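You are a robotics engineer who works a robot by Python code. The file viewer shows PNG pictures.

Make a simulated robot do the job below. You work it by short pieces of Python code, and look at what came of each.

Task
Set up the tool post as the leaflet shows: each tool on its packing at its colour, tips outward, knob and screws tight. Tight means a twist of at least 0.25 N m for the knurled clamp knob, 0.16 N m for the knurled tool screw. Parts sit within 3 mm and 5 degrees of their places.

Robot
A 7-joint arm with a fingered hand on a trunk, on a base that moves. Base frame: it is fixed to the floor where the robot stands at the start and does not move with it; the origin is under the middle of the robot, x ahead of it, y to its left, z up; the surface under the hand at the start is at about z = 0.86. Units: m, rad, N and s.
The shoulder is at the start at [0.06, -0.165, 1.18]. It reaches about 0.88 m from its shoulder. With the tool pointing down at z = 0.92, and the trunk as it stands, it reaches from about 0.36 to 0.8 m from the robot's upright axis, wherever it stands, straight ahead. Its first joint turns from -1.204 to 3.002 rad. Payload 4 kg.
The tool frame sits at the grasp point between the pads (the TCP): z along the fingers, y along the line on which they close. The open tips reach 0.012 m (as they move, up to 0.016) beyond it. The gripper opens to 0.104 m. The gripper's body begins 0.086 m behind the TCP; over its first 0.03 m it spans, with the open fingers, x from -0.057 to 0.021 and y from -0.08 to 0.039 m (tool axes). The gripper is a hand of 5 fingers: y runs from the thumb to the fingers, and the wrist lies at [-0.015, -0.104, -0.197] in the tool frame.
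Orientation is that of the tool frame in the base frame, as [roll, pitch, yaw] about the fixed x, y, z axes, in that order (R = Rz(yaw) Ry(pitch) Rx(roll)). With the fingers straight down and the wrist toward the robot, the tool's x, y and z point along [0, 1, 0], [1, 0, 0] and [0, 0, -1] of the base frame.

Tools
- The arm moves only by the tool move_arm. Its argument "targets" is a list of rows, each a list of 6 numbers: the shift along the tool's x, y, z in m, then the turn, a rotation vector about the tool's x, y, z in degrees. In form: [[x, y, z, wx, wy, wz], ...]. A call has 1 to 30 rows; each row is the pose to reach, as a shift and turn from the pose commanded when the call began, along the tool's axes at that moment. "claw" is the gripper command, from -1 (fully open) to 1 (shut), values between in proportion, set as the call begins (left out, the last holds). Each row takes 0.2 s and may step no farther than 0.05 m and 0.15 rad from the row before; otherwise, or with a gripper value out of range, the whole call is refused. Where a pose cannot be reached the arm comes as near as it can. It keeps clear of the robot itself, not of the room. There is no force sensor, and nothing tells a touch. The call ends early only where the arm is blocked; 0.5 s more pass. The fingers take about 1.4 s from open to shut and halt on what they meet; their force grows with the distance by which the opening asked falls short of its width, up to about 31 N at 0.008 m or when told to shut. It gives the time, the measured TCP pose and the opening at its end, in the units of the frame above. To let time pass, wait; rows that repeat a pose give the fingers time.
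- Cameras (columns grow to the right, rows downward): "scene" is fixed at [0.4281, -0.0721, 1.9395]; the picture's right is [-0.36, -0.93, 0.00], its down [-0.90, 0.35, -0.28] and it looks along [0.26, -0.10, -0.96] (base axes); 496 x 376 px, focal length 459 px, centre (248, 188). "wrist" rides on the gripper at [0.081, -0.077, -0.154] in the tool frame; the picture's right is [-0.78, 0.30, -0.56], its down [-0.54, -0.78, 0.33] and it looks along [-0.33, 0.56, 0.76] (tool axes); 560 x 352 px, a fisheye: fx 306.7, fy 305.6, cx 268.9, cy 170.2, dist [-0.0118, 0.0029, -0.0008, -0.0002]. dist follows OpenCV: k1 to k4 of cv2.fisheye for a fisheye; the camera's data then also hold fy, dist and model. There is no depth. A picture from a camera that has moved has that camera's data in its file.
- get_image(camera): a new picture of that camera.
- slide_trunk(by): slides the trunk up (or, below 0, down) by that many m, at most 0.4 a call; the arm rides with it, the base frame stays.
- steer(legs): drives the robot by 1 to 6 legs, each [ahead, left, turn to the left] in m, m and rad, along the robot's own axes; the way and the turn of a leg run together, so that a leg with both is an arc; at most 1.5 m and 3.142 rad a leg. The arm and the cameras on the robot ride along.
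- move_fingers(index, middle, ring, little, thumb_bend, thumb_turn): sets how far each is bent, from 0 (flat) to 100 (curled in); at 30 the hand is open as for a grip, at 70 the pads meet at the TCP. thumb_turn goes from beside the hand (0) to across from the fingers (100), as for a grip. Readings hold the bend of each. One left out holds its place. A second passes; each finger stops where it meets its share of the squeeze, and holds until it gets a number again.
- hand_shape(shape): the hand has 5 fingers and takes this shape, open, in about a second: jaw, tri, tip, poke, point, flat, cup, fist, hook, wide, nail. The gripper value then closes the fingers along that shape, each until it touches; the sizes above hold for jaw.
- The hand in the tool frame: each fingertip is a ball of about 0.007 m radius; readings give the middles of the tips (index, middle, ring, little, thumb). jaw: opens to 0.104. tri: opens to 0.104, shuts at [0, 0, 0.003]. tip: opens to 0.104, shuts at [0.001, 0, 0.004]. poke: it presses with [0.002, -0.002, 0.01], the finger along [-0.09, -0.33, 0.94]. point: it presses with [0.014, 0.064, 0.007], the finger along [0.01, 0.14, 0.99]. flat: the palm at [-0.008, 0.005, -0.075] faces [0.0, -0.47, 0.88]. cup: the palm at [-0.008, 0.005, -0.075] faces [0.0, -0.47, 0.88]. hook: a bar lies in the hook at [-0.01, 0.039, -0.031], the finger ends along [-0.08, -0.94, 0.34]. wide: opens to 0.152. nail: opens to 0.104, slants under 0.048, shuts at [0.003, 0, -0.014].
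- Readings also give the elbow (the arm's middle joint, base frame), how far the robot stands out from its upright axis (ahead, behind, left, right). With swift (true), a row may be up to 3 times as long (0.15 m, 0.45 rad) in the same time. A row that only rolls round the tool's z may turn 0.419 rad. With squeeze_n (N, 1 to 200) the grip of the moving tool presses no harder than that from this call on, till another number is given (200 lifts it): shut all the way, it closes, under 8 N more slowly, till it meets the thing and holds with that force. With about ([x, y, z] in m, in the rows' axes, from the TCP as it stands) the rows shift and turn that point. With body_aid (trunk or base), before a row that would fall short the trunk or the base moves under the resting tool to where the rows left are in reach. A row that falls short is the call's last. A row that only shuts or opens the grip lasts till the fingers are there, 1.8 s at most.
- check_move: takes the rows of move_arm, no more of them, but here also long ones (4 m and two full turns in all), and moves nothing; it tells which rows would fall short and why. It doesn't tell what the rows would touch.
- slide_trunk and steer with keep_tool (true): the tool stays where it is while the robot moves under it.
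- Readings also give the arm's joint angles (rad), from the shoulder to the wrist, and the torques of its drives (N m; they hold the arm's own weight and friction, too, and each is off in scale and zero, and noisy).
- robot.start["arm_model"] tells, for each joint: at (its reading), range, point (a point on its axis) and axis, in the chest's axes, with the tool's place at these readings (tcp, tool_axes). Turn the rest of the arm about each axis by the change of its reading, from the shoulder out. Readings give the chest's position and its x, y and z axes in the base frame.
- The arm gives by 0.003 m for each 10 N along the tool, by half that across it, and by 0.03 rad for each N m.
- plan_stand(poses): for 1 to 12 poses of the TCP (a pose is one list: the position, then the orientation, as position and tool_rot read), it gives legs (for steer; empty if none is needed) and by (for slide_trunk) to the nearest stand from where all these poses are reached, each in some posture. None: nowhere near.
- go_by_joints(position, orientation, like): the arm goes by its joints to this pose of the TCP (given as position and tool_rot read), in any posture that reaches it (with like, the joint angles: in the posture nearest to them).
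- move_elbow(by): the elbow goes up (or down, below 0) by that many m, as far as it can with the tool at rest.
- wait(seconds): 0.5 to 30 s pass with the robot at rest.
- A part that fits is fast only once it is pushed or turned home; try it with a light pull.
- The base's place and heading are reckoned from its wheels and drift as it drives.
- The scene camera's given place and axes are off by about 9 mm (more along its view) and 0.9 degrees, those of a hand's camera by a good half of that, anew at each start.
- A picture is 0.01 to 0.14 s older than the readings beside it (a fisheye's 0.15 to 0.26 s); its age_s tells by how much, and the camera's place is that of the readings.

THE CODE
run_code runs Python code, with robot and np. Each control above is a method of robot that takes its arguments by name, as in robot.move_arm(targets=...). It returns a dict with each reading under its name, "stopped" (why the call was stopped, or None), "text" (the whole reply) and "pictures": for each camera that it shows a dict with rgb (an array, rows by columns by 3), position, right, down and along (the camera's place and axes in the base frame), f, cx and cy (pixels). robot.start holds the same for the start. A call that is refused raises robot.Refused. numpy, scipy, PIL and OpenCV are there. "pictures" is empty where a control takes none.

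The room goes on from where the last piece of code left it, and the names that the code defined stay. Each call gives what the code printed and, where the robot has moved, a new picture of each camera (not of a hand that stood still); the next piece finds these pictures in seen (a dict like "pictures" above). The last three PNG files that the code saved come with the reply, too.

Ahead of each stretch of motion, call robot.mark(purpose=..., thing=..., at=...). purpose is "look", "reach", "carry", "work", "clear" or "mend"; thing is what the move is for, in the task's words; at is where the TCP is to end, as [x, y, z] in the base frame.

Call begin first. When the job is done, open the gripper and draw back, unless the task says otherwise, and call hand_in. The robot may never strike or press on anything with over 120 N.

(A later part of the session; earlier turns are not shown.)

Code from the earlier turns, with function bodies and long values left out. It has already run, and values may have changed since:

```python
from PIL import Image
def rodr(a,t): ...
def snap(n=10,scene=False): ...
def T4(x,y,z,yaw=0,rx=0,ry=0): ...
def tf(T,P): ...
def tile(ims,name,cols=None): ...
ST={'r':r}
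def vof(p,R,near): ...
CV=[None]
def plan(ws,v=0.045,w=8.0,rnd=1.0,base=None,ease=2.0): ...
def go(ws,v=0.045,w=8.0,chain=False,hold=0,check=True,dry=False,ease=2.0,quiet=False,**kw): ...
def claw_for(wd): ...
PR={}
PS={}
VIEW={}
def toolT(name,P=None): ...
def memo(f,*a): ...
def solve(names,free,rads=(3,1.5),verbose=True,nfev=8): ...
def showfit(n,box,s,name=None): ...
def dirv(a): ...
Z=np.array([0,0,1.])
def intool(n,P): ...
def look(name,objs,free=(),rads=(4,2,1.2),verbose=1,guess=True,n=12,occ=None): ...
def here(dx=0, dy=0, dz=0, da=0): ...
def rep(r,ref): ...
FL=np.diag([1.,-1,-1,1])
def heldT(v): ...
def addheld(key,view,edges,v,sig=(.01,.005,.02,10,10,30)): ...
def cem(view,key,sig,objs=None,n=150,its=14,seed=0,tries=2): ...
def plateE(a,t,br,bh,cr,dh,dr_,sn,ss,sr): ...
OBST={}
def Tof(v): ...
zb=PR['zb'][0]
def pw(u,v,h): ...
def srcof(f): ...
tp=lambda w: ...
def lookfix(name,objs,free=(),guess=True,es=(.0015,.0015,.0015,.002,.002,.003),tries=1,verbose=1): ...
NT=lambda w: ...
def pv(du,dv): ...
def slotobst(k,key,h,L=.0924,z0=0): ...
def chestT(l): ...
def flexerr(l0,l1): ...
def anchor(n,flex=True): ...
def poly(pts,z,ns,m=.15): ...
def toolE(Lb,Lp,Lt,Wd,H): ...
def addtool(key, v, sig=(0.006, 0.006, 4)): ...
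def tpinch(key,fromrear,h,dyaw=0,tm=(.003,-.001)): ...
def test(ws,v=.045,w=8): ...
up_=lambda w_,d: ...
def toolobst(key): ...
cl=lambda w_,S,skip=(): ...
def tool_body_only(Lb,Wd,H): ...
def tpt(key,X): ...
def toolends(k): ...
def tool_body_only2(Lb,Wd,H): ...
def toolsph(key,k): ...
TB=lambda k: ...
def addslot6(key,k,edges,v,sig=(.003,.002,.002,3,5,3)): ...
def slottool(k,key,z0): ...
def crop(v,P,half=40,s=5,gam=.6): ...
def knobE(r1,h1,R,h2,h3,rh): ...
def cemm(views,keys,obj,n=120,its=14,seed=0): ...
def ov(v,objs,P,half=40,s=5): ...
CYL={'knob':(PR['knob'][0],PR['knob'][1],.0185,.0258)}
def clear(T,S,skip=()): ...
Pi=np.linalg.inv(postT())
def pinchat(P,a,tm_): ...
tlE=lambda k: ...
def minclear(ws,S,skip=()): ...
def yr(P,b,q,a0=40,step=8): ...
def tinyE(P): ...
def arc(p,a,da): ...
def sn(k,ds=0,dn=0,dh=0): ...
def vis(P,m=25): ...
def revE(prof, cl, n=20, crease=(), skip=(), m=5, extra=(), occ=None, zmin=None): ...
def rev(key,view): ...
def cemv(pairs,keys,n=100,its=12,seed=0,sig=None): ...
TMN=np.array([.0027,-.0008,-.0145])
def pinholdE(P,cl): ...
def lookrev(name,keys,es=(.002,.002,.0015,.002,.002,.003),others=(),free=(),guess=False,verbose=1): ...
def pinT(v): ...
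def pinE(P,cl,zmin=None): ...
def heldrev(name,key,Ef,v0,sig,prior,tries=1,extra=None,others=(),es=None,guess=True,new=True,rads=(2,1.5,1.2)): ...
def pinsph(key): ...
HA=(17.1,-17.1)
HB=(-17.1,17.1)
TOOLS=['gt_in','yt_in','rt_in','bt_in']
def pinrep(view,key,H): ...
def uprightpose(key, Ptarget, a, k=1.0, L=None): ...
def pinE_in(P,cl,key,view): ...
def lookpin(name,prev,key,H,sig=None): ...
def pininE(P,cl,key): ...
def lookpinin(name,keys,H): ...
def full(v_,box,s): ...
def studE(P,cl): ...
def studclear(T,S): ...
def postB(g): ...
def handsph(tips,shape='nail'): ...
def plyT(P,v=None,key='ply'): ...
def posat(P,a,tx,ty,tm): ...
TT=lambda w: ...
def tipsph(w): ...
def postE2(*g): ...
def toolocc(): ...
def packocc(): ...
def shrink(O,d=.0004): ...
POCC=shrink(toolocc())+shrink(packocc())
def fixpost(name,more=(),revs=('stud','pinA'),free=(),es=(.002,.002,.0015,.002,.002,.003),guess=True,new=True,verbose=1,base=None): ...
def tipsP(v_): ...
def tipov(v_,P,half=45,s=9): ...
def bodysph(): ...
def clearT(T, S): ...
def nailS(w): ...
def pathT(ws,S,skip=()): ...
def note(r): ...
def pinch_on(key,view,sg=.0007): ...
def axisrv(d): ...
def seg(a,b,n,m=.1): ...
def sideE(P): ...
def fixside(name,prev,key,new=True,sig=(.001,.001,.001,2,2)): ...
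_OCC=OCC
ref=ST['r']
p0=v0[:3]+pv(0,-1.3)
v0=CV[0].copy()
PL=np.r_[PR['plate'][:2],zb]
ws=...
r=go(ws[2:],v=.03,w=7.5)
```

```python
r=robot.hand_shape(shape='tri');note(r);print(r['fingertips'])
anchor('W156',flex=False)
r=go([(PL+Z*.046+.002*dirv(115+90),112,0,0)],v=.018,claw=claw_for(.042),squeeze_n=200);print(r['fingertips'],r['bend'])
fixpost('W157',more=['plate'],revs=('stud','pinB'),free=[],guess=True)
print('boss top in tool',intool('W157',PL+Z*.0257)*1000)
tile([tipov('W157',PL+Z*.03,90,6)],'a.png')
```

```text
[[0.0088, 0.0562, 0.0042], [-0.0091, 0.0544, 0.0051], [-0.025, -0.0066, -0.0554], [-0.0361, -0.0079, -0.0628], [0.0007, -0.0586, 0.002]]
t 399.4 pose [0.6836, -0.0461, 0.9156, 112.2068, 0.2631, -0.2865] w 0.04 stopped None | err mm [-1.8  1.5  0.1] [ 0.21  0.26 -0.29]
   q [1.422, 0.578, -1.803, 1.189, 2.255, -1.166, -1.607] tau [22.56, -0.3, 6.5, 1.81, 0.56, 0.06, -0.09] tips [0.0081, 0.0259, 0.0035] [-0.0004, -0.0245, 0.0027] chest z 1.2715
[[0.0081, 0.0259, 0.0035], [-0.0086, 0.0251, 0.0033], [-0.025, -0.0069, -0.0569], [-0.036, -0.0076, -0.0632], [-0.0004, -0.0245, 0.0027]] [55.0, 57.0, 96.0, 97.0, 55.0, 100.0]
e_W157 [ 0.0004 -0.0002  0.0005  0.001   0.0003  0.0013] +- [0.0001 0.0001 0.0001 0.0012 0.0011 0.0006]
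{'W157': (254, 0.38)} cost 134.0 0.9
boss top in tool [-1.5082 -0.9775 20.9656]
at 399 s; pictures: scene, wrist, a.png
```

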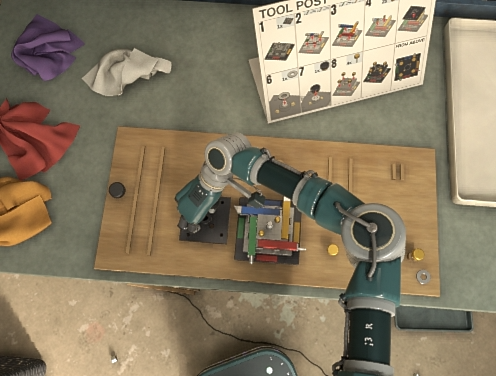

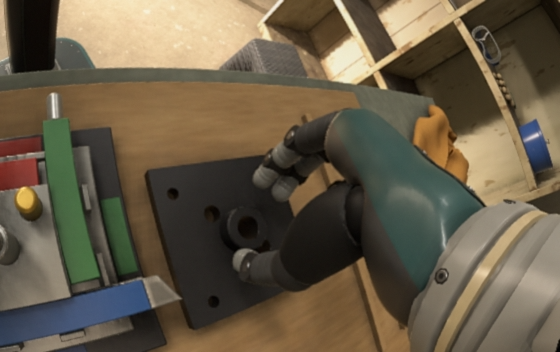

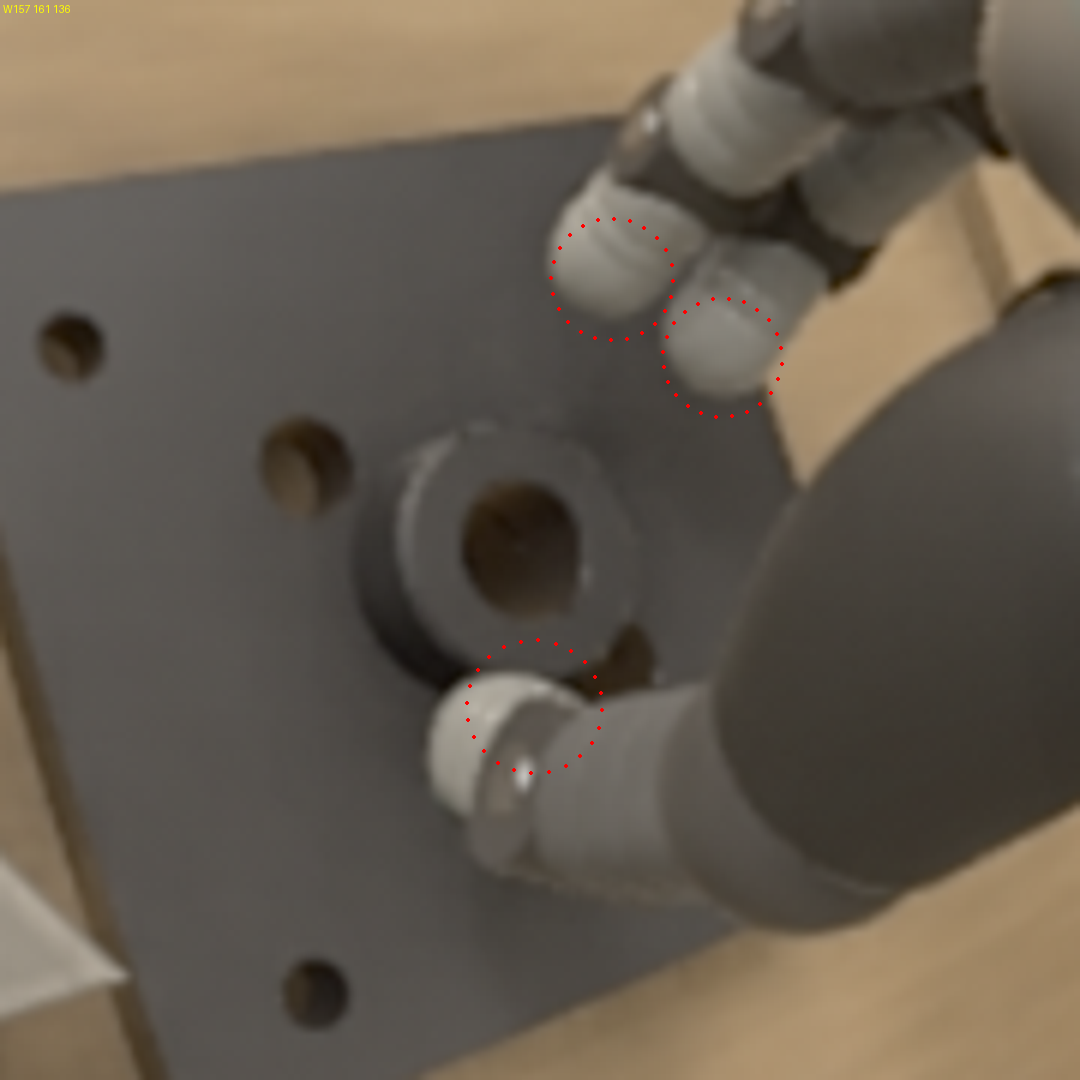

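```python
anchor('W157');ref=ST['r']
g=(PL+Z*(.0118+.0133),110,0,0)
r=go([up_(g,.008),g],v=[.008,.004]);rep(r,ref)
fixpost('W158',more=['plate'],revs=('stud','pinB'),free=[],guess=True)
print('plate top in tool',intool('W158',PL+Z*.0118)*1000,r['fingertips'])
tile([tipov('W158',PL+Z*.02,70,6)],'a.png')
```

```text
t 400.8 pose [0.6872, -0.0464, 0.8957, 109.8009, -0.034, 0.3438] w 0.0412 stopped None | err mm [-0.   0.3  1.1] [-0.2  -0.03  0.34]
   q [1.381, 0.562, -1.796, 1.147, 2.25, -1.141, -1.604] tau [21.49, -0.14, 6.18, 1.05, 0.38, 0.02, -0.19] tips [0.0083, 0.0274, 0.0046] [-0.0002, -0.0289, 0.0027] chest z 1.2715
z 0.8957 cmd 0.8946 F [-0.4  0.6  1.3] tips [0.0083, 0.0274, 0.0046] [-0.0002, -0.0289, 0.0027] w 0.0412
e_W158 [ 0.0002  0.0012 -0.0008  0.0007  0.0013  0.0033] +- [0.0001 0.0001 0.0001 0.0012 0.0011 0.0006]
{'W158': (224, 0.41)} cost 127.5 4.2
plate top in tool [-0.5212 -0.2714 14.2896] [[0.0083, 0.0274, 0.0046], [-0.0088, 0.0282, 0.0037], [-0.0249, -0.0063, -0.055], [-0.0365, -0.0078, -0.0622], [-0.0002, -0.0289, 0.0027]]
at 401 s; pictures: scene, wrist, a.png
```

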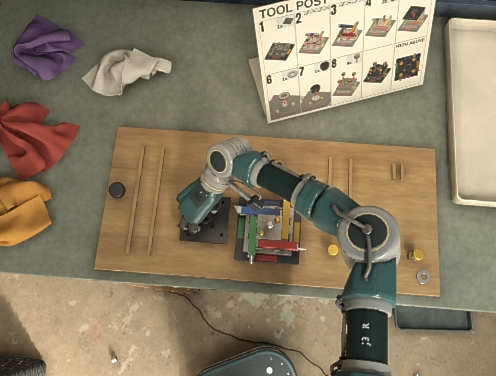

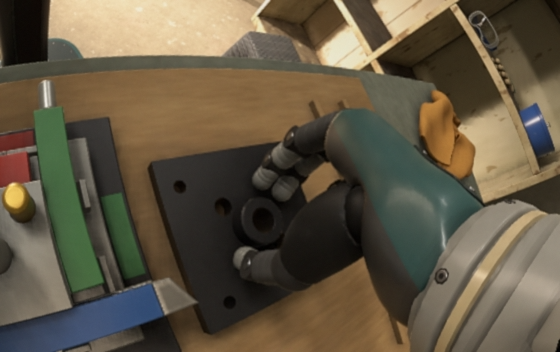

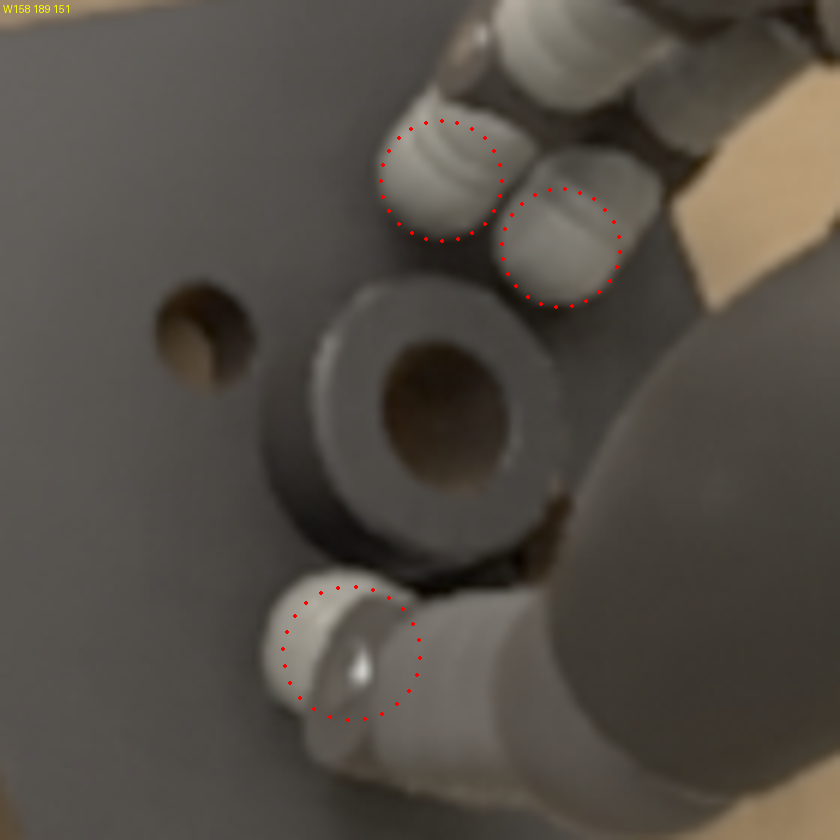

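```python
import inspect
print(CV[0], PL, PR['plate'], PR['PG'])
full('W158',(0,0,560,352),3).save('a.png')
```

```text
[  0.6872  -0.0467   0.8946 110.       0.       0.    ] [ 0.6872 -0.0467  0.8695] [  0.6872  -0.0467 -25.365 ] [0.0561 0.0118 0.0144 0.0257 0.008  0.0171 0.0057 0.0365 0.0422 0.0038]
at 401 s; pictures: a.png
```

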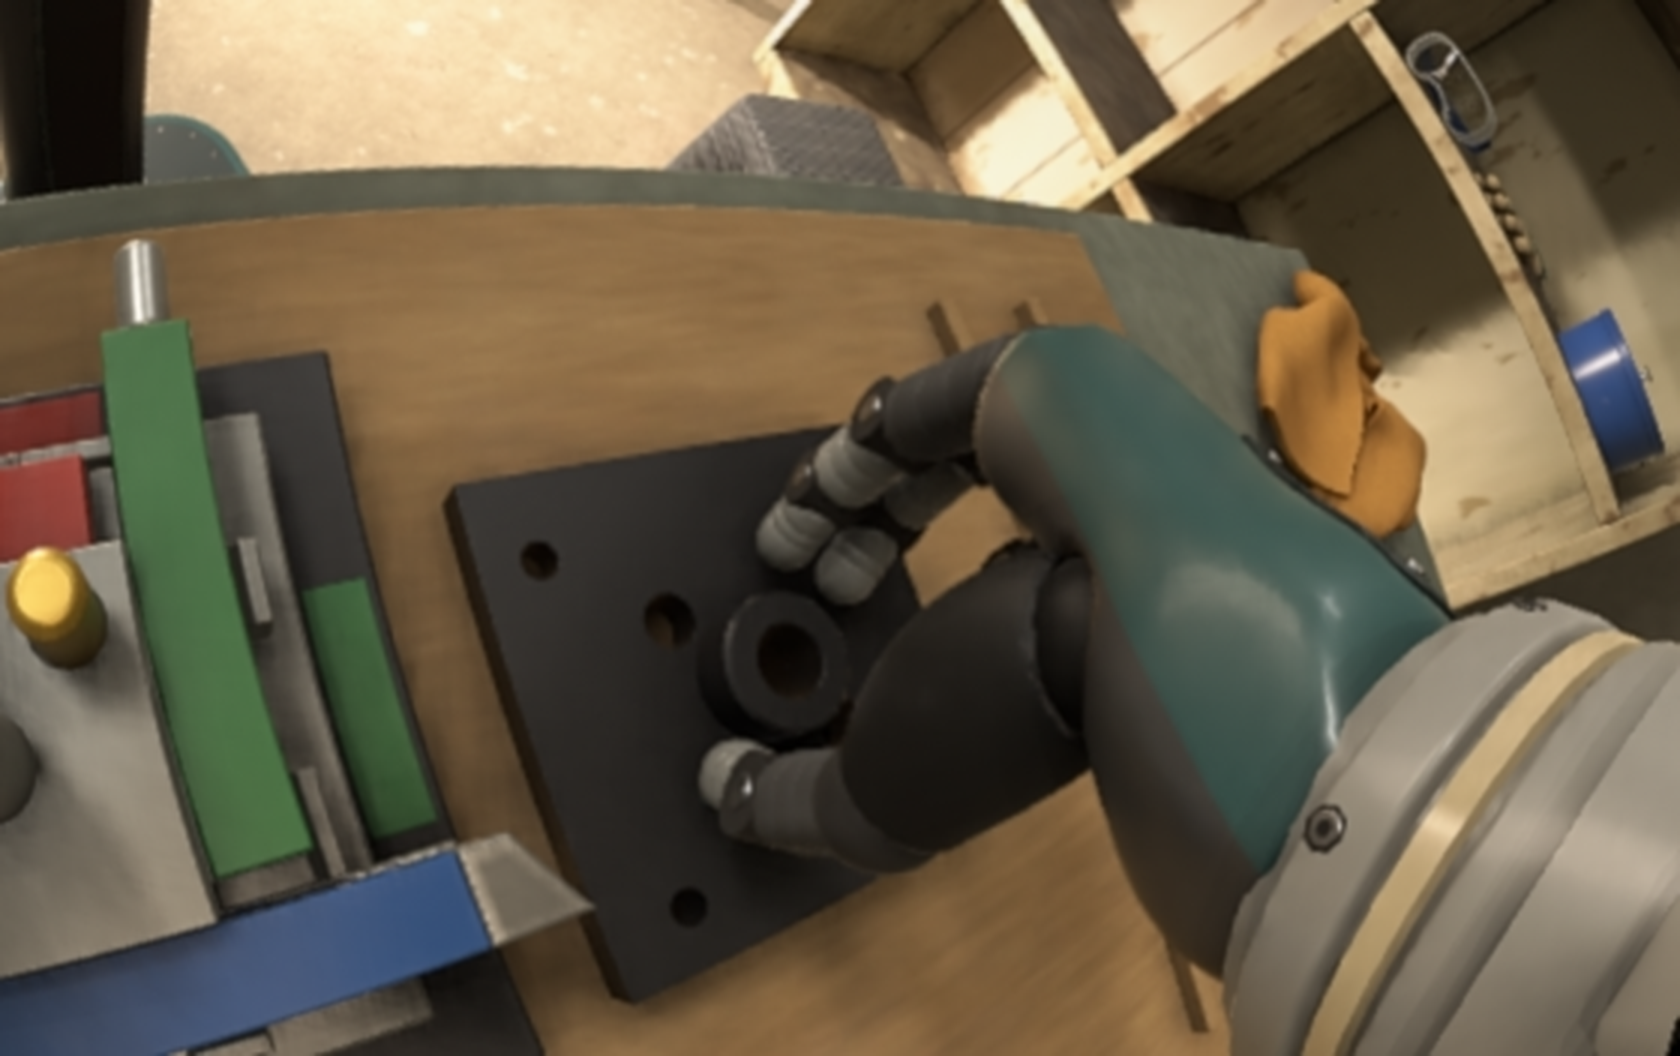

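```python
print(CV[0], anchor('W158',flex=False))
r=go([here(dz=-.0008)],v=.002,hold=4,claw=1.0,squeeze_n=200)
rep(r,ref);print(r['fingertips'],r.get('finger bends'),[k for k in r])
look('W159',[])
full('W159',(100,80,400,352),4).save('a.png')
```

```text
[  0.6872  -0.0467   0.8946 110.       0.       0.    ] [  0.6867  -0.0466   0.8956 109.8767   0.009    0.4408]
t 402.9 pose [0.6877, -0.0466, 0.8956, 109.8011, 0.034, 0.3438] w 0.0168 stopped None | err mm [1.  0.  0.8] [-0.08  0.02 -0.1 ]
   q [1.377, 0.555, -1.792, 1.134, 2.251, -1.147, -1.606] tau [20.29, -2.28, 6.07, 1.59, 0.52, 1.01, -0.24] tips [0.0095, 0.0157, 0.0045] [0.0001, -0.0214, 0.0029] chest z 1.2699
z 0.8956 cmd 0.8948 F [-2.8 -3.9  5.8] tips [0.0095, 0.0157, 0.0045] [0.0001, -0.0214, 0.0029] w 0.0168
[[0.0095, 0.0157, 0.0045], [-0.0116, 0.0149, 0.0027], [-0.0244, -0.0067, -0.0637], [-0.0359, -0.0068, -0.0687], [0.0001, -0.0214, 0.0029]] None ['stopped', 'text', 't', 'position', 'tool_rot', 'width', 'shape', 'bend', 'fingertips', 'joint angles', 'joint torques', 'elbow', "joints allow a turn about the tool's z of", 'trunk travel left (down, up)', 'robot x, y, heading', 'stands out', 'chest position', 'chest axes', 'pictures']
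at 403 s; pictures: scene, wrist, a.png
```

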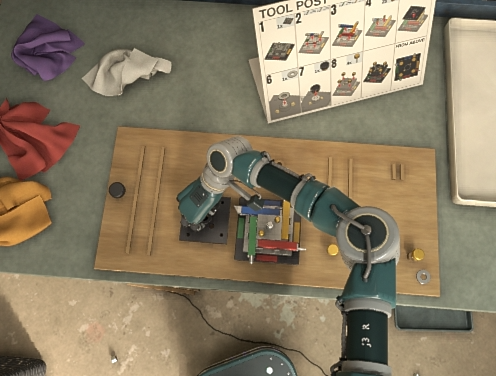

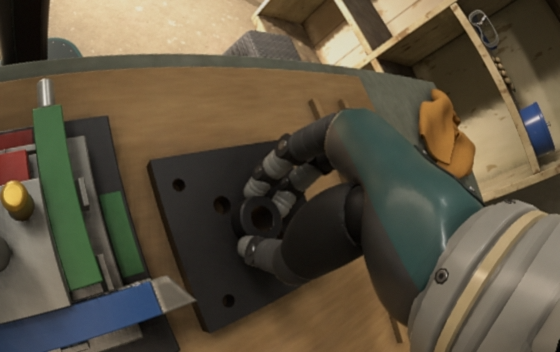

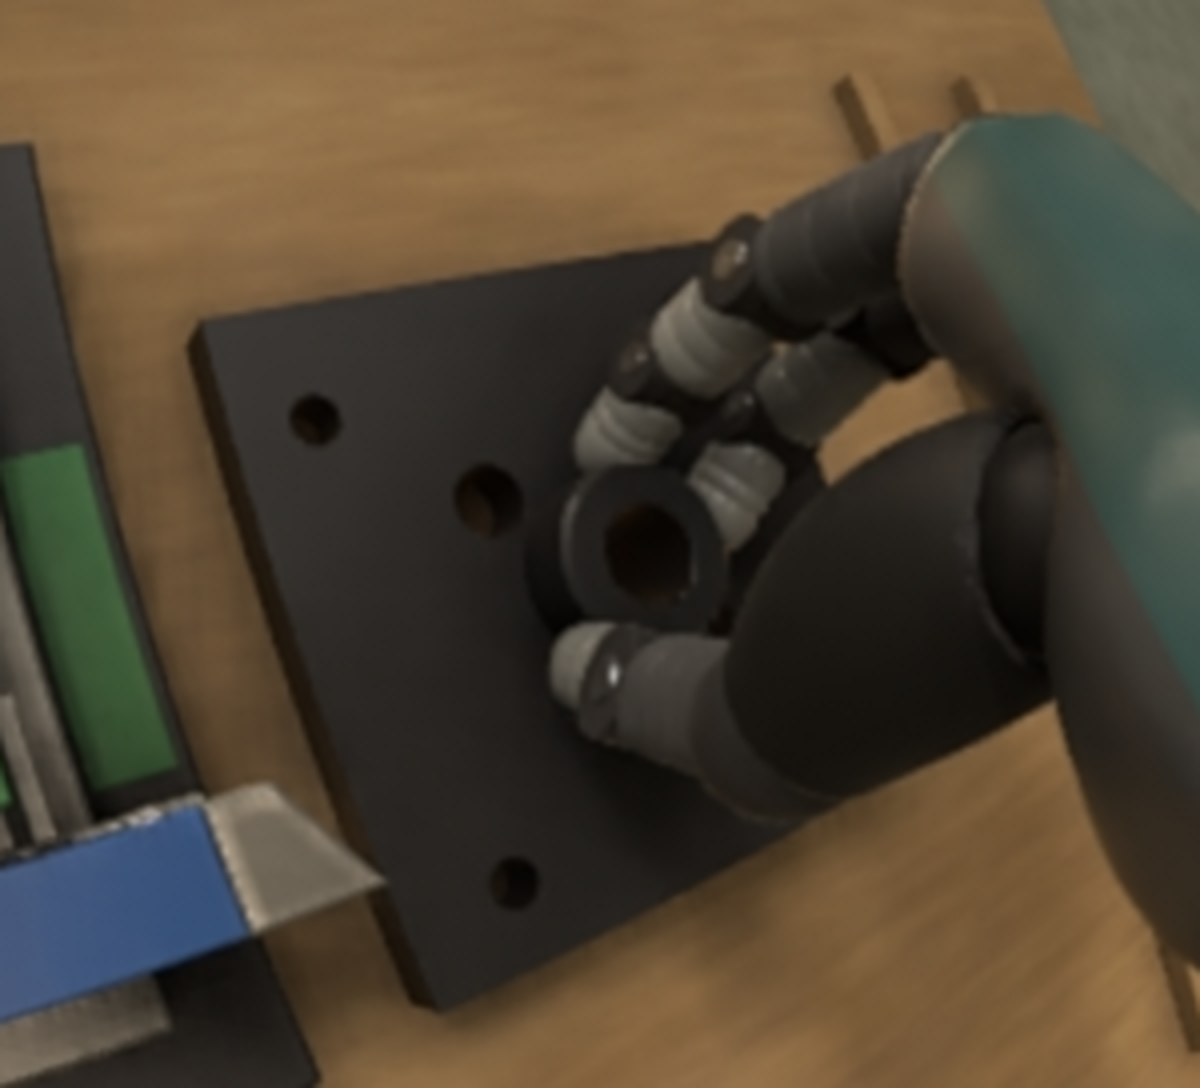

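```python
robot.mark(purpose='carry',thing='top plate',at=[float(x) for x in pw(0,0,49.8+26)])
w=here(dz=.022);w=(w[0]+pv(0,2),)+w[1:]
r=go([w],v=.005,hold=1)
rep(r,ref);print(r['fingertips'])
look('W160',[])
full('W160',(100,80,400,352),4).save('a.png')
```

```text
t 404.6 pose [0.6876, -0.0424, 0.9145, 109.9161, 0.2058, 0.2865] w 0.0163 stopped None | err mm [ 0.   2.4 -2.3] [ 0.04  0.2  -0.15]
   q [1.415, 0.572, -1.792, 1.189, 2.243, -1.148, -1.56] tau [30.01, -1.32, 10.02, 2.13, 1.49, -0.21, -0.03] tips [0.0095, 0.0157, 0.0045] [0.0015, -0.0204, 0.0036] chest z 1.2695
z 0.9145 cmd 0.9168 F [  0.    0.4 -11.7] tips [0.0095, 0.0157, 0.0045] [0.0015, -0.0204, 0.0036] w 0.0163
[[0.0095, 0.0157, 0.0045], [-0.0106, 0.0157, 0.0038], [-0.025, -0.0042, -0.065], [-0.0374, -0.0062, -0.0708], [0.0015, -0.0204, 0.0036]]
at 405 s; pictures: scene, wrist, a.png
```

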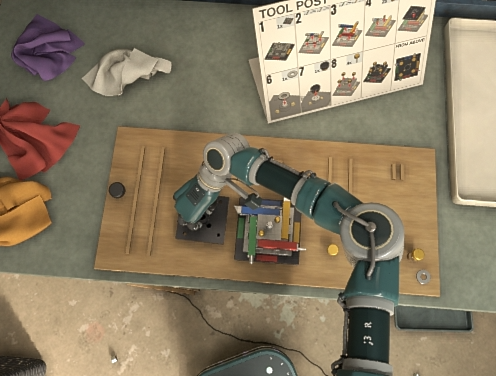

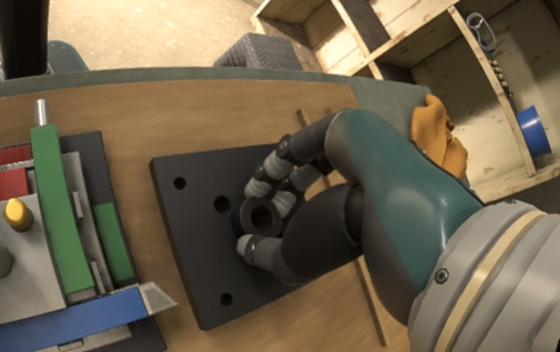

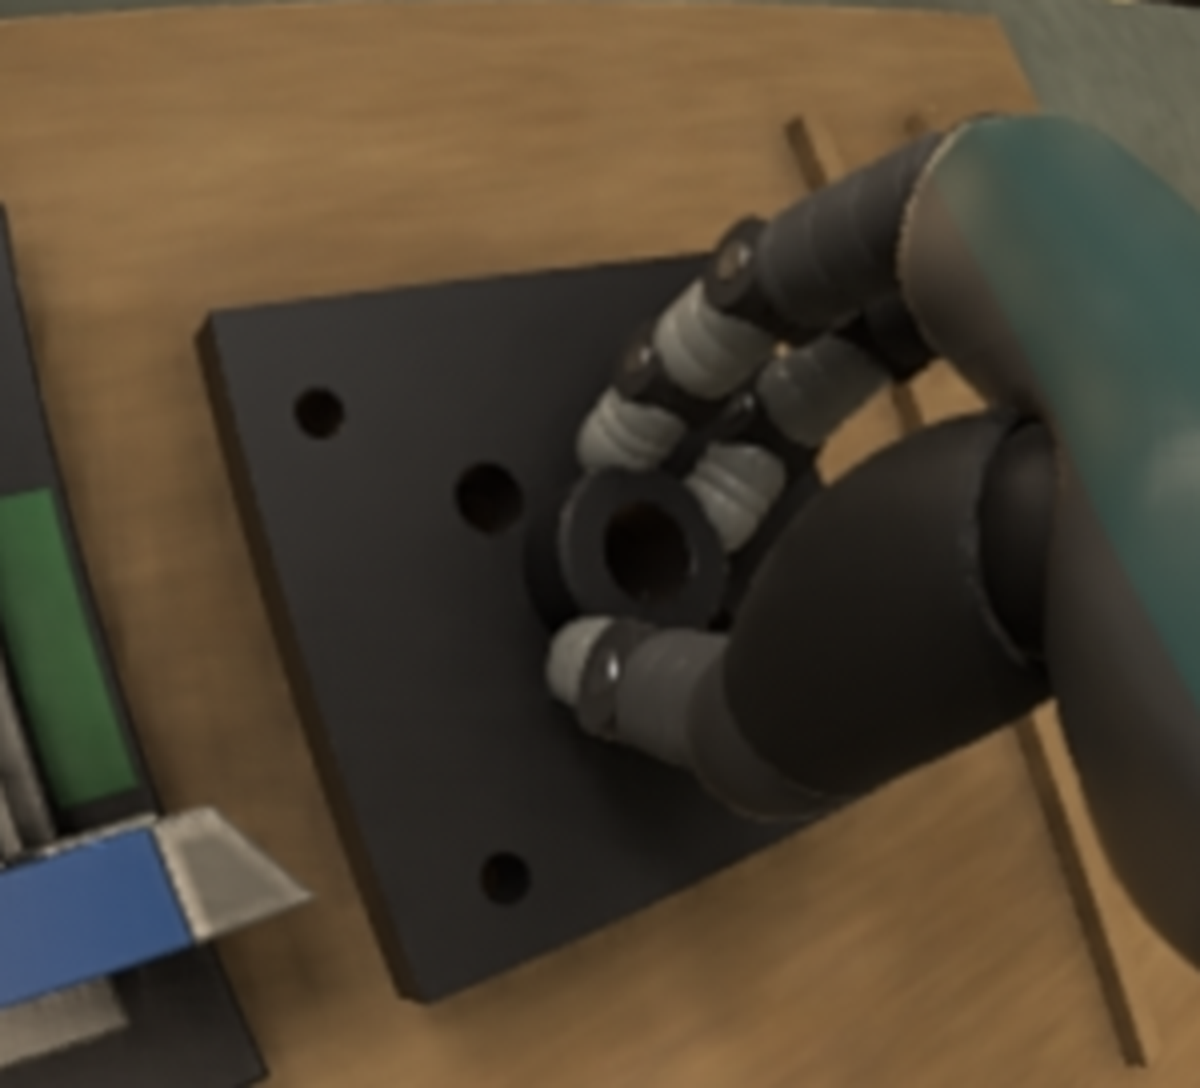

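```python
print(FL); print(POCC, PR['SG'], PR['PNG'],PR['post'])
def heldv(T):
    # inverse of heldT
    from scipy.optimize import least_squares
    best=None
    for y0 in(-135,-45,45,135):
        s=least_squares(lambda v:(heldT(v)-T)[:3].ravel(),[0,0,0,0,0,y0])
        if best is None or s.cost<best.cost: best=s
    return best.x
Tpl=np.eye(4);Tpl[:3,:3]=rodr(np.array([0,0,1.]),np.radians(PR['plate'][2]));Tpl[:3,3]=PL
v0=heldv(np.linalg.inv(toolT('W158'))@Tpl);print(v0)
```

```text
[[ 1.  0.  0.  0.]
 [ 0. -1.  0.  0.]
 [ 0.  0. -1.  0.]
 [ 0.  0.  0.  1.]]
[(array([[ 0.9153,  0.4028,  0.    ,  0.6013],
       [-0.4028,  0.9153,  0.    , -0.1345],
       [ 0.    ,  0.    ,  1.    ,  0.9057],
       [ 0.    ,  0.    ,  0.    ,  1.    ]]), [(-0.0596, 0.0456, -0.0076, 0.0076, 0, 0.008800000000000002)]), (array([[ 0.4275, -0.904 ,  0.    ,  0.5639],
       [ 0.904 ,  0.4275,  0.    , -0.183 ],
       [ 0.    ,  0.    ,  1.    ,  0.8997],
       [ 0.    ,  0.    ,  0.    ,  1.    ]]), [(-0.0596, 0.0456, -0.0076, 0.0076, 0, 0.014800000000000002)]), (array([[-0.9003, -0.4352,  0.    ,  0.6127],
       [ 0.4352, -0.9003,  0.    , -0.2209],
       [ 0.    ,  0.    ,  1.    ,  0.9017],
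       [ 0.    ,  0.    ,  0.    ,  1.    ]]), [(-0.0596, 0.0456, -0.0076, 0.0076, 0, 0.0128)]), (array([[-0.423 ,  0.9061,  0.    ,  0.6508],
       [-0.9061, -0.423 ,  0.    , -0.1713],
       [ 0.    ,  0.    ,  1.    ,  0.9039],
       [ 0.    ,  0.    ,  0.    ,  1.    ]]), [(-0.0596, 0.0456, -0.0076, 0.0076, 0, 0.010600000000000002)]), (array([[ 0.9073,  0.4204,  0.    ,  0.6015],
       [-0.4204,  0.9073,  0.    , -0.1345],
       [ 0.    ,  0.    ,  1.    ,  0.8967],
       [ 0.    ,  0.    ,  0.    ,  1.    ]]), [(-0.0458, 0.0458, -0.0076, 0.0076, 0, 0.0086)]), (array([[ 0.4442, -0.8959,  0.    ,  0.5641],
       [ 0.8959,  0.4442,  0.    , -0.1834],
       [ 0.    ,  0.    ,  1.    ,  0.8967],
       [ 0.    ,  0.    ,  0.    ,  1.    ]]), [(-0.0458, 0.0458, -0.0076, 0.0076, 0, 0.0026)]), (array([[-0.8986, -0.4388,  0.    ,  0.6129],
       [ 0.4388, -0.8986,  0.    , -0.2211],
       [ 0.    ,  0.    ,  1.    ,  0.8967],
       [ 0.    ,  0.    ,  0.    ,  1.    ]]), [(-0.0458, 0.0458, -0.0076, 0.0076, 0, 0.0046)]), (array([[-0.4323,  0.9017,  0.    ,  0.6512],
       [-0.9017, -0.4323,  0.    , -0.1711],
       [ 0.    ,  0.    ,  1.    ,  0.8967],
       [ 0.    ,  0.    ,  0.    ,  1.    ]]), [(-0.0458, 0.0458, -0.0076, 0.0076, 0, 0.0068)])] [0.0078 0.0764 0.0055 0.0913 0.0016] [0.006  0.0337 0.0016 0.0132 0.0097 0.0077] [  0.6072  -0.1776 -25.267 ]
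[  -0.0006   -0.0003    0.0261 -134.7575    0.3194    0.304 ]
at 405 s; pictures: none, as the robot has not moved
```

```python
PLE=lambda P:memo(plateE,*P['PG'])
PBX=[(-.0561,.0561,-.0561,.0561,0,.0118)]
def heldplate(name,key,v0,hs=(.001,.001,.001,2,1.5,1.5),es=(.002,.002,.002,.002,.002,.004),objs=None,revs=(),new=True,hsig=(.003,.003,.002,10,5,5),guess=True):
    if new: look(name,[],guess=guess)
    objs=['post2']+TOOLS if objs is None else objs
    V=VIEW[name];V['objs']=[];addheld(key,name,PLE,np.array(v0),hsig);V['held']=(key,PBX);V['occ']=POCC
    if hs is not None: cem(name,key,hs,n=70,its=10,tries=1)
    if es is not None: cem(name,'e_'+name,es,objs,n=60,its=10,tries=1)
    V['objs']=list(objs)+[key]+[rev(k_,name) for k_ in revs];V['M']={}
    solve([name],[key],(2.5,1.5,1.2))
    T=Pi@toolT(name)@heldT(PR[key]);print('plate in post frame: uvh',(T[:3,3]*1000).round(1),'yaw',np.degrees(np.arctan2(T[1,0],T[0,0])).round(2),'normal (deg u,v)',np.degrees(T[:2,2]).round(2));return T
T=heldplate('W160','hp160',v0+[0,0,0,2,0,0],new=False,revs=('pinB',))
showfit('W160',(0,60,330,352),5,'a.png')
```

```text
hp160 [   0.0003    0.0002    0.0264 -132.684     0.9977    1.8187] +- [0.0001 0.0001 0.0002 0.1291 0.4366 0.3077]
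e_W160 [-0.0002  0.0011 -0.0001  0.0009  0.0005  0.0024] +- [0.0001 0.0001 0.0002 0.0014 0.0014 0.0011]
{'W160': (243, 0.32)} cost 123.7 2.5
plate in post frame: uvh [ 15.2 156.1  17.2] yaw -2.12 normal (deg u,v) [-1.78 -0.39]
at 405 s; pictures: a.png
```

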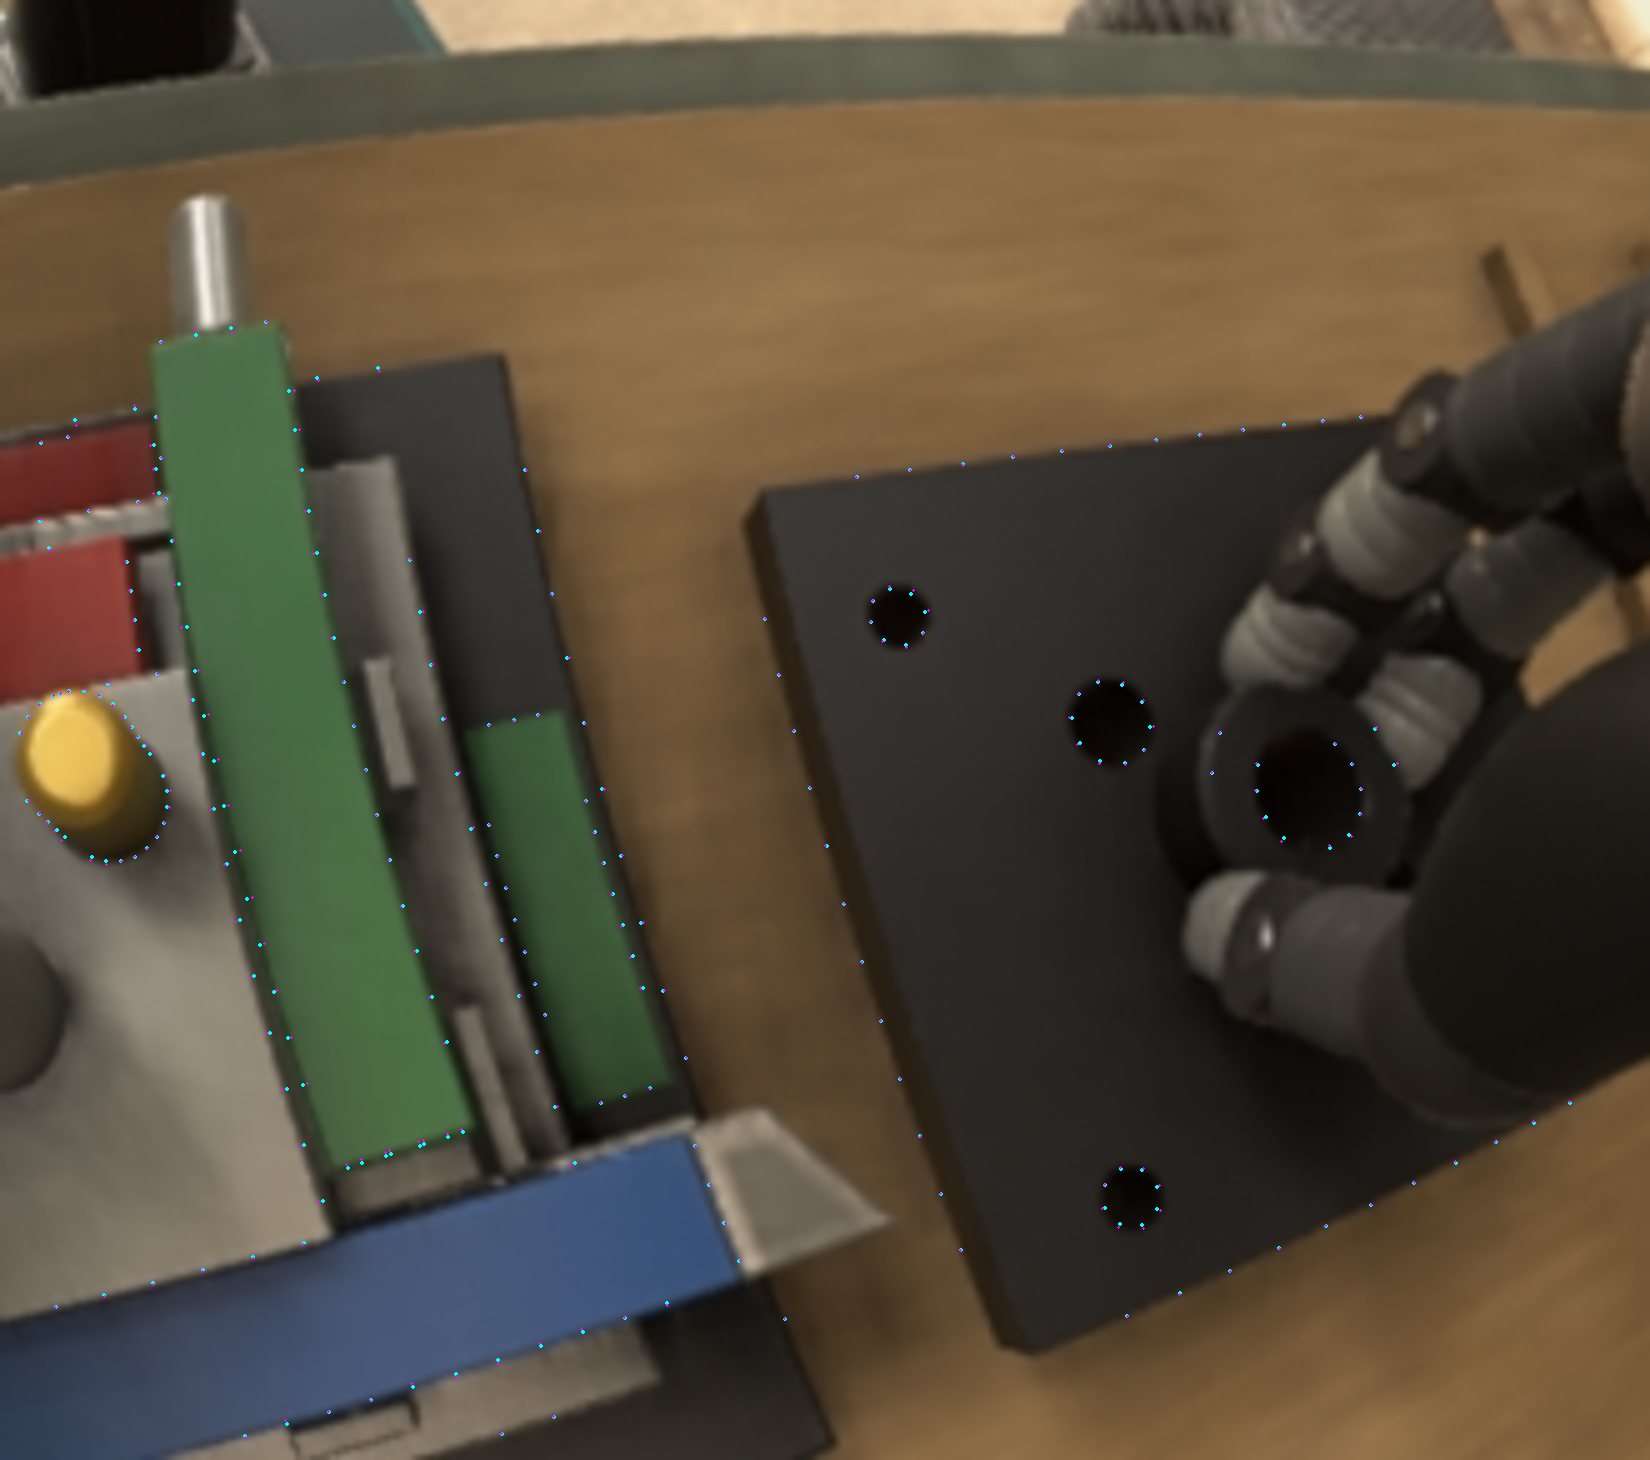

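```python
OBST.pop('plate',None)
Pw=np.linalg.inv(Pi)
def platepose(key,u,v,h,yaw,k=1.):
    hv=PR[key].copy();hv[4:]*=k
    T=Pw@T4(u/1000,v/1000,h/1000,yaw)@np.linalg.inv(heldT(hv))
    x=vof(T[:3,3],T[:3,:3],PR['post'][2]+yaw+133+0);return (x[:3],x[3],x[4],x[5])
print(CV[0],anchor('W160',flex=False))
ws=[platepose('hp160',15,156,58,-4,.5),platepose('hp160',11,122,100,-28,.8),platepose('hp160',5,65,106,-60,.8),platepose('hp160',0,0,101,-90,.8)]
for w in ws: print(w)
go(ws,v=.016,w=7,dry=True)
def platepts(key):
    a=.0561;g=np.linspace(-a,a,15);X,Y=np.meshgrid(g,g);Pp=np.c_[X.ravel(),Y.ravel(),0*X.ravel()]
    return np.c_[tf(heldT(PR[key]),Pp),np.full(len(Pp),.001)]
S=platepts('hp160');pathT(ws,S)
b,out=plan(ws,v=.016,w=7,base=CV[0]);print([studclear(Tof(v_),S)[0] for v_ in out])
```

```text
[  0.6876  -0.0448   0.9168 109.8767   0.009    0.4408] [  0.6881  -0.0428   0.9131 109.9129   0.3302   0.4336]
(array([ 0.6881, -0.0431,  0.9539]), np.float64(108.04508380251625), np.float64(-0.3302455959775879), np.float64(0.9832142116523545))
(array([ 0.6702, -0.0725,  0.9959]), np.float64(84.03890757476543), np.float64(-0.528315345803493), np.float64(1.5731422791209575))
(array([ 0.64  , -0.1219,  1.0019]), np.float64(52.03890757476544), np.float64(-0.5283153458034929), np.float64(1.5731422791209575))
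(array([ 0.6072, -0.1787,  0.9969]), np.float64(22.038907574765428), np.float64(-0.5283153458034929), np.float64(1.5731422791209575))
17 rows; every row is in reach
{'post': (9.0, 0.98, 112), 'bt': (12.8, 0.12, 11), 'board': (14.8, 0.0, 0), 'table': (23.8, 0.0, 0), 'bp': (26.7, 0.07, 11), 'pinB': (31.3, 0.98, 79)}
[np.float64(91.7), np.float64(91.7), np.float64(91.3), np.float64(86.8), np.float64(76.6), np.float64(64.2), np.float64(50.8), np.float64(35.0), np.float64(19.6), np.float64(11.8), np.float64(13.0), np.float64(13.2), np.float64(12.3), np.float64(11.1), np.float64(9.9), np.float64(9.0), np.float64(8.7)]
at 405 s; pictures: scene, wrist
```

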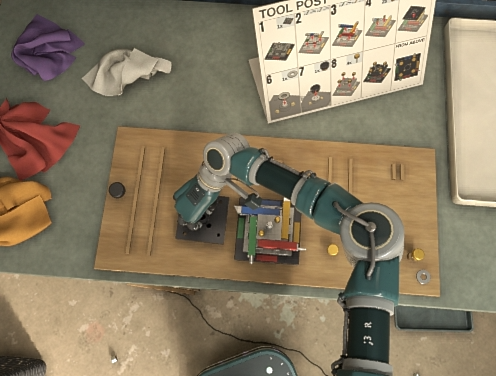

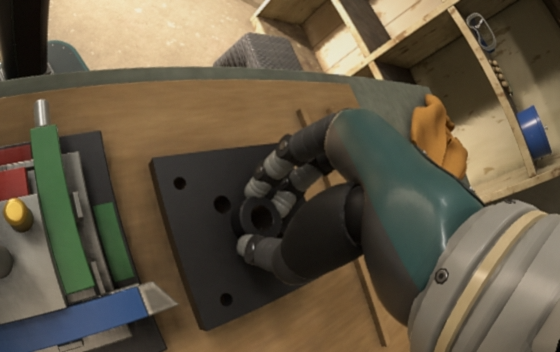

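```python
ws=[platepose('hp160',15,156,60,-4,.5),platepose('hp160',11,122,103,-28,.8),platepose('hp160',5,65,109,-60,.8),platepose('hp160',0,0,103,-90,.8)]
r=go(ws,v=.015,w=6.5,ease=3,hold=1);ref2=r
print(r['fingertips'])
T=heldplate('W161','hp161',PR['hp160'])
showfit('W161',(0,0,400,352),4,'a.png')
```

```text
t 408.9 pose [0.6065, -0.1778, 1.0003, 21.8332, -0.6068, 1.547] w 0.0003 stopped None | err mm [-0.7  0.9  1.4] [-0.21 -0.08 -0.03]
   q [1.862, 1.29, -2.138, 2.133, 1.105, -0.707, 0.66] tau [12.29, -3.85, 6.98, 2.05, -0.23, 0.76, -0.1] tips [0.0088, 0.0031, 0.0029] [0.0002, 0.0023, 0.0005] chest z 1.2674
[[0.0088, 0.0031, 0.0029], [-0.01, 0.0003, 0.0018], [-0.025, -0.0042, -0.065], [-0.0369, -0.0053, -0.0712], [0.0002, 0.0023, 0.0005]]
hp161 [  -0.        0.0003    0.0261 -128.3784    3.5328    1.0616] +- [0.0004 0.0003 0.001  0.4241 1.4138 1.1171]
e_W161 [-0.0009 -0.0001 -0.0004  0.0002 -0.0002 -0.0004] +- [0.0003 0.0003 0.0006 0.0019 0.0019 0.0018]
{'W161': (69, 0.2)} cost 33.3 1.0
plate in post frame: uvh [ -2.6   0.6 104.3] yaw -94.34 normal (deg u,v) [-2.83 -0.05]
at 409 s; pictures: scene, wrist, a.png
```

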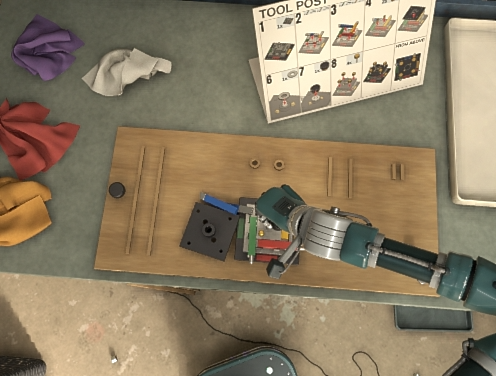

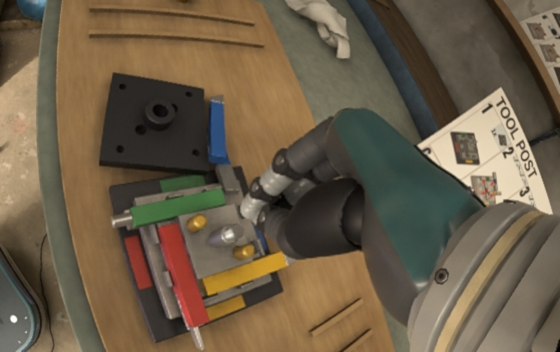

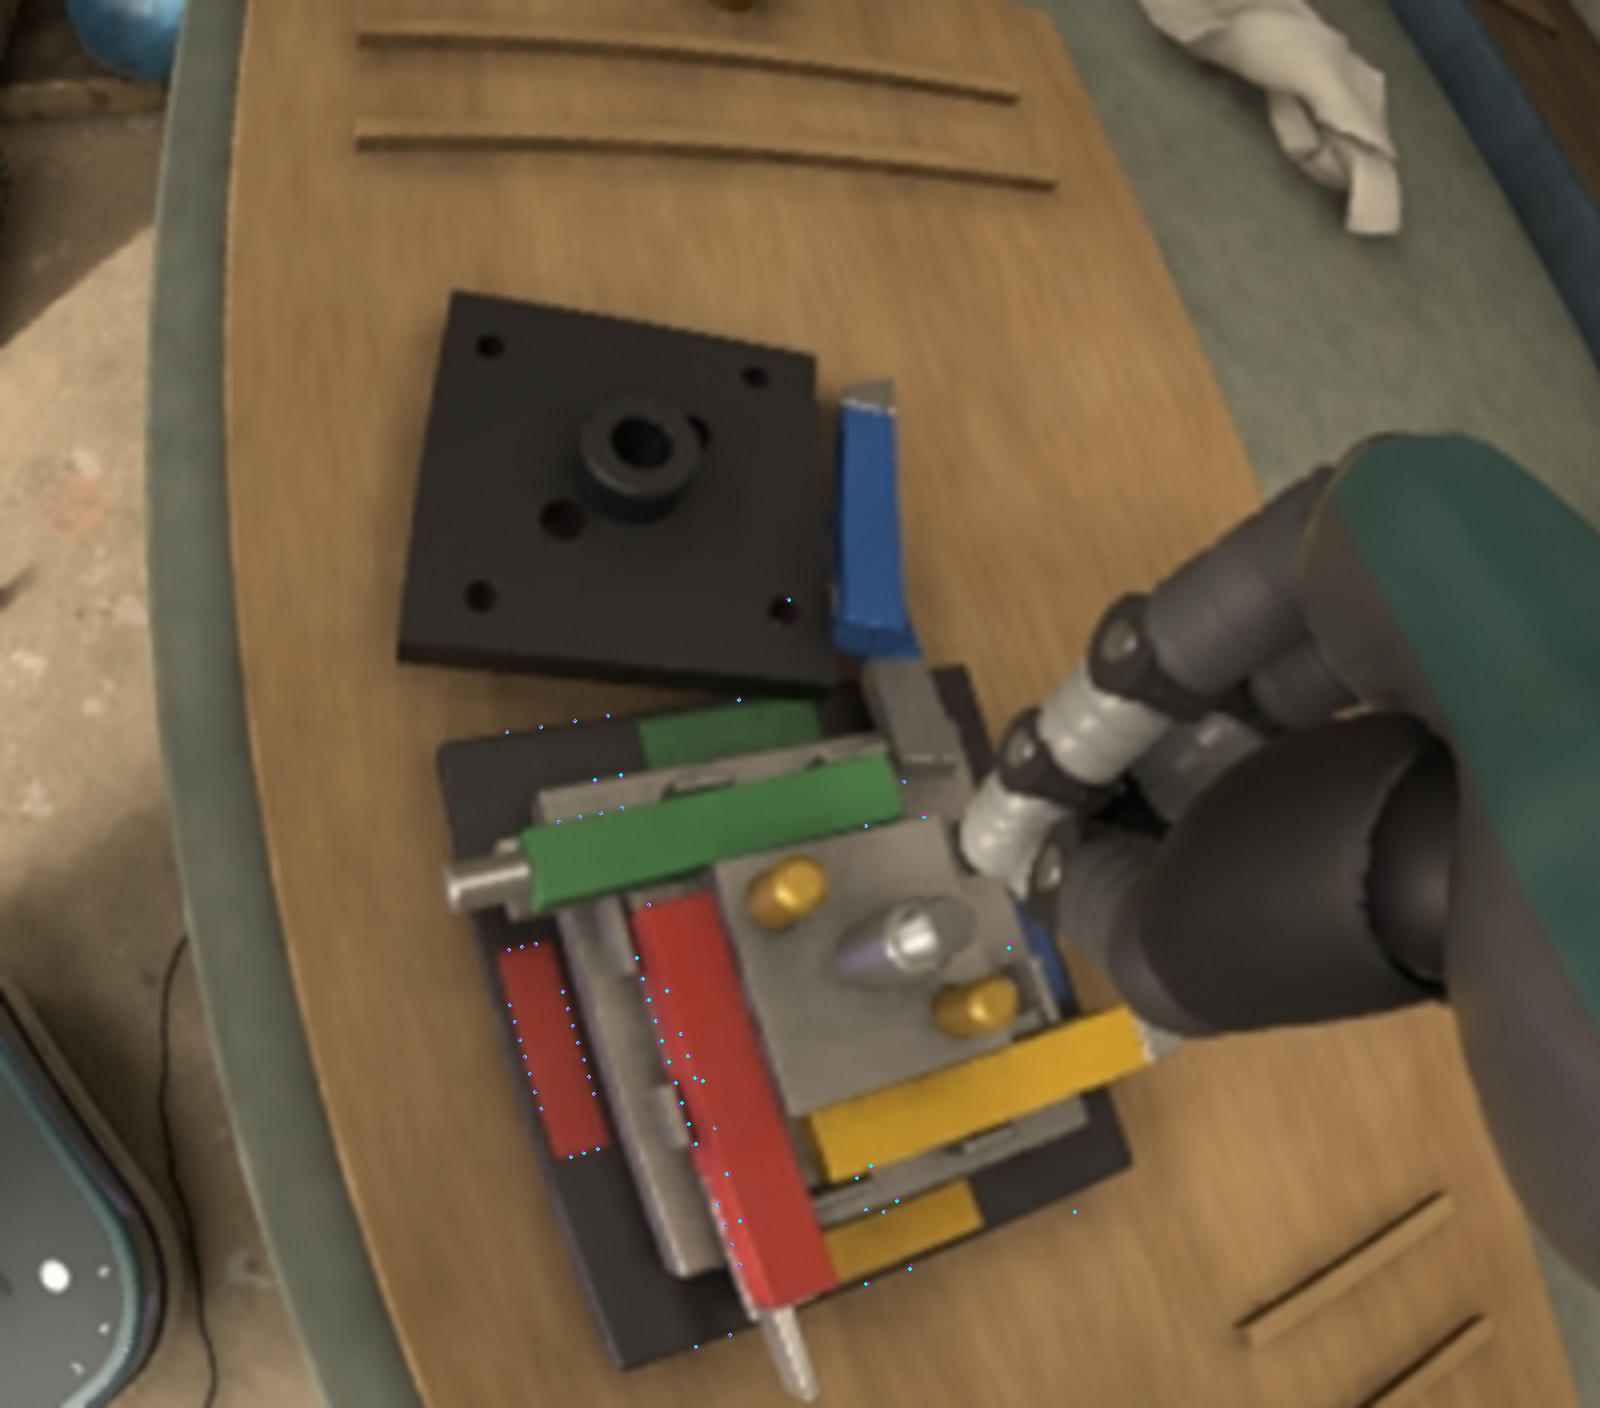

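```python
V=VIEW['W161'];V.pop('held');V['objs']=[];V['M']={}
full('W161',(80,50,320,352),5).save('a.png')
p=snap(16,True);
im=Image.fromarray((np.clip(p['f32']/255,0,1)**.7*255).astype(np.uint8)).crop((165,170,315,290)).resize((1500,1200),Image.BICUBIC);im.save('b.png');SC13=p
c=Image.fromarray((np.clip(V['p']['f32']/255,0,1)**.55*255).astype(np.uint8)).crop((170,80,290,230)).resize((1200,1500),Image.BICUBIC);c.save('c.png')
print(ST['r']['text'])
```

```text
t: 408.9
position: [0.6065, -0.1778, 1.0003]
tool_rot: [3.131, -0.027, 1.952]
width: 0.0003
shape: tri
bend: [71.0, 72.0, 100.0, 100.0, 75.0, 100.0]
fingertips: [[0.0088, 0.0031, 0.0029], [-0.01, 0.0003, 0.0018], [-0.025, -0.0042, -0.065], [-0.0369, -0.0053, -0.0712], [0.0002, 0.0023, 0.0005]]
joint angles: [1.862, 1.29, -2.138, 2.133, 1.105, -0.707, 0.66]
joint torques: [12.29, -3.85, 6.98, 2.05, -0.23, 0.76, -0.1]
elbow: [0.2889, -0.4405, 1.2902]
joints allow a turn about the tool's z of: [2.269, -3.491]
trunk travel left (down, up): [-0.763, 0.147]
robot x, y, heading: [0.1277, 0.0502, -0.019]
stands out: [0.532, 0.24, 0.24, 0.565]
chest position: [0.1297, 0.0436, 1.2674]
chest axes: [[0.9999, -0.016, -0.0018], [0.016, 0.9999, 0.0034], [0.0017, -0.0034, 1.0]]
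at 409 s; pictures: a.png, b.png, c.png
```

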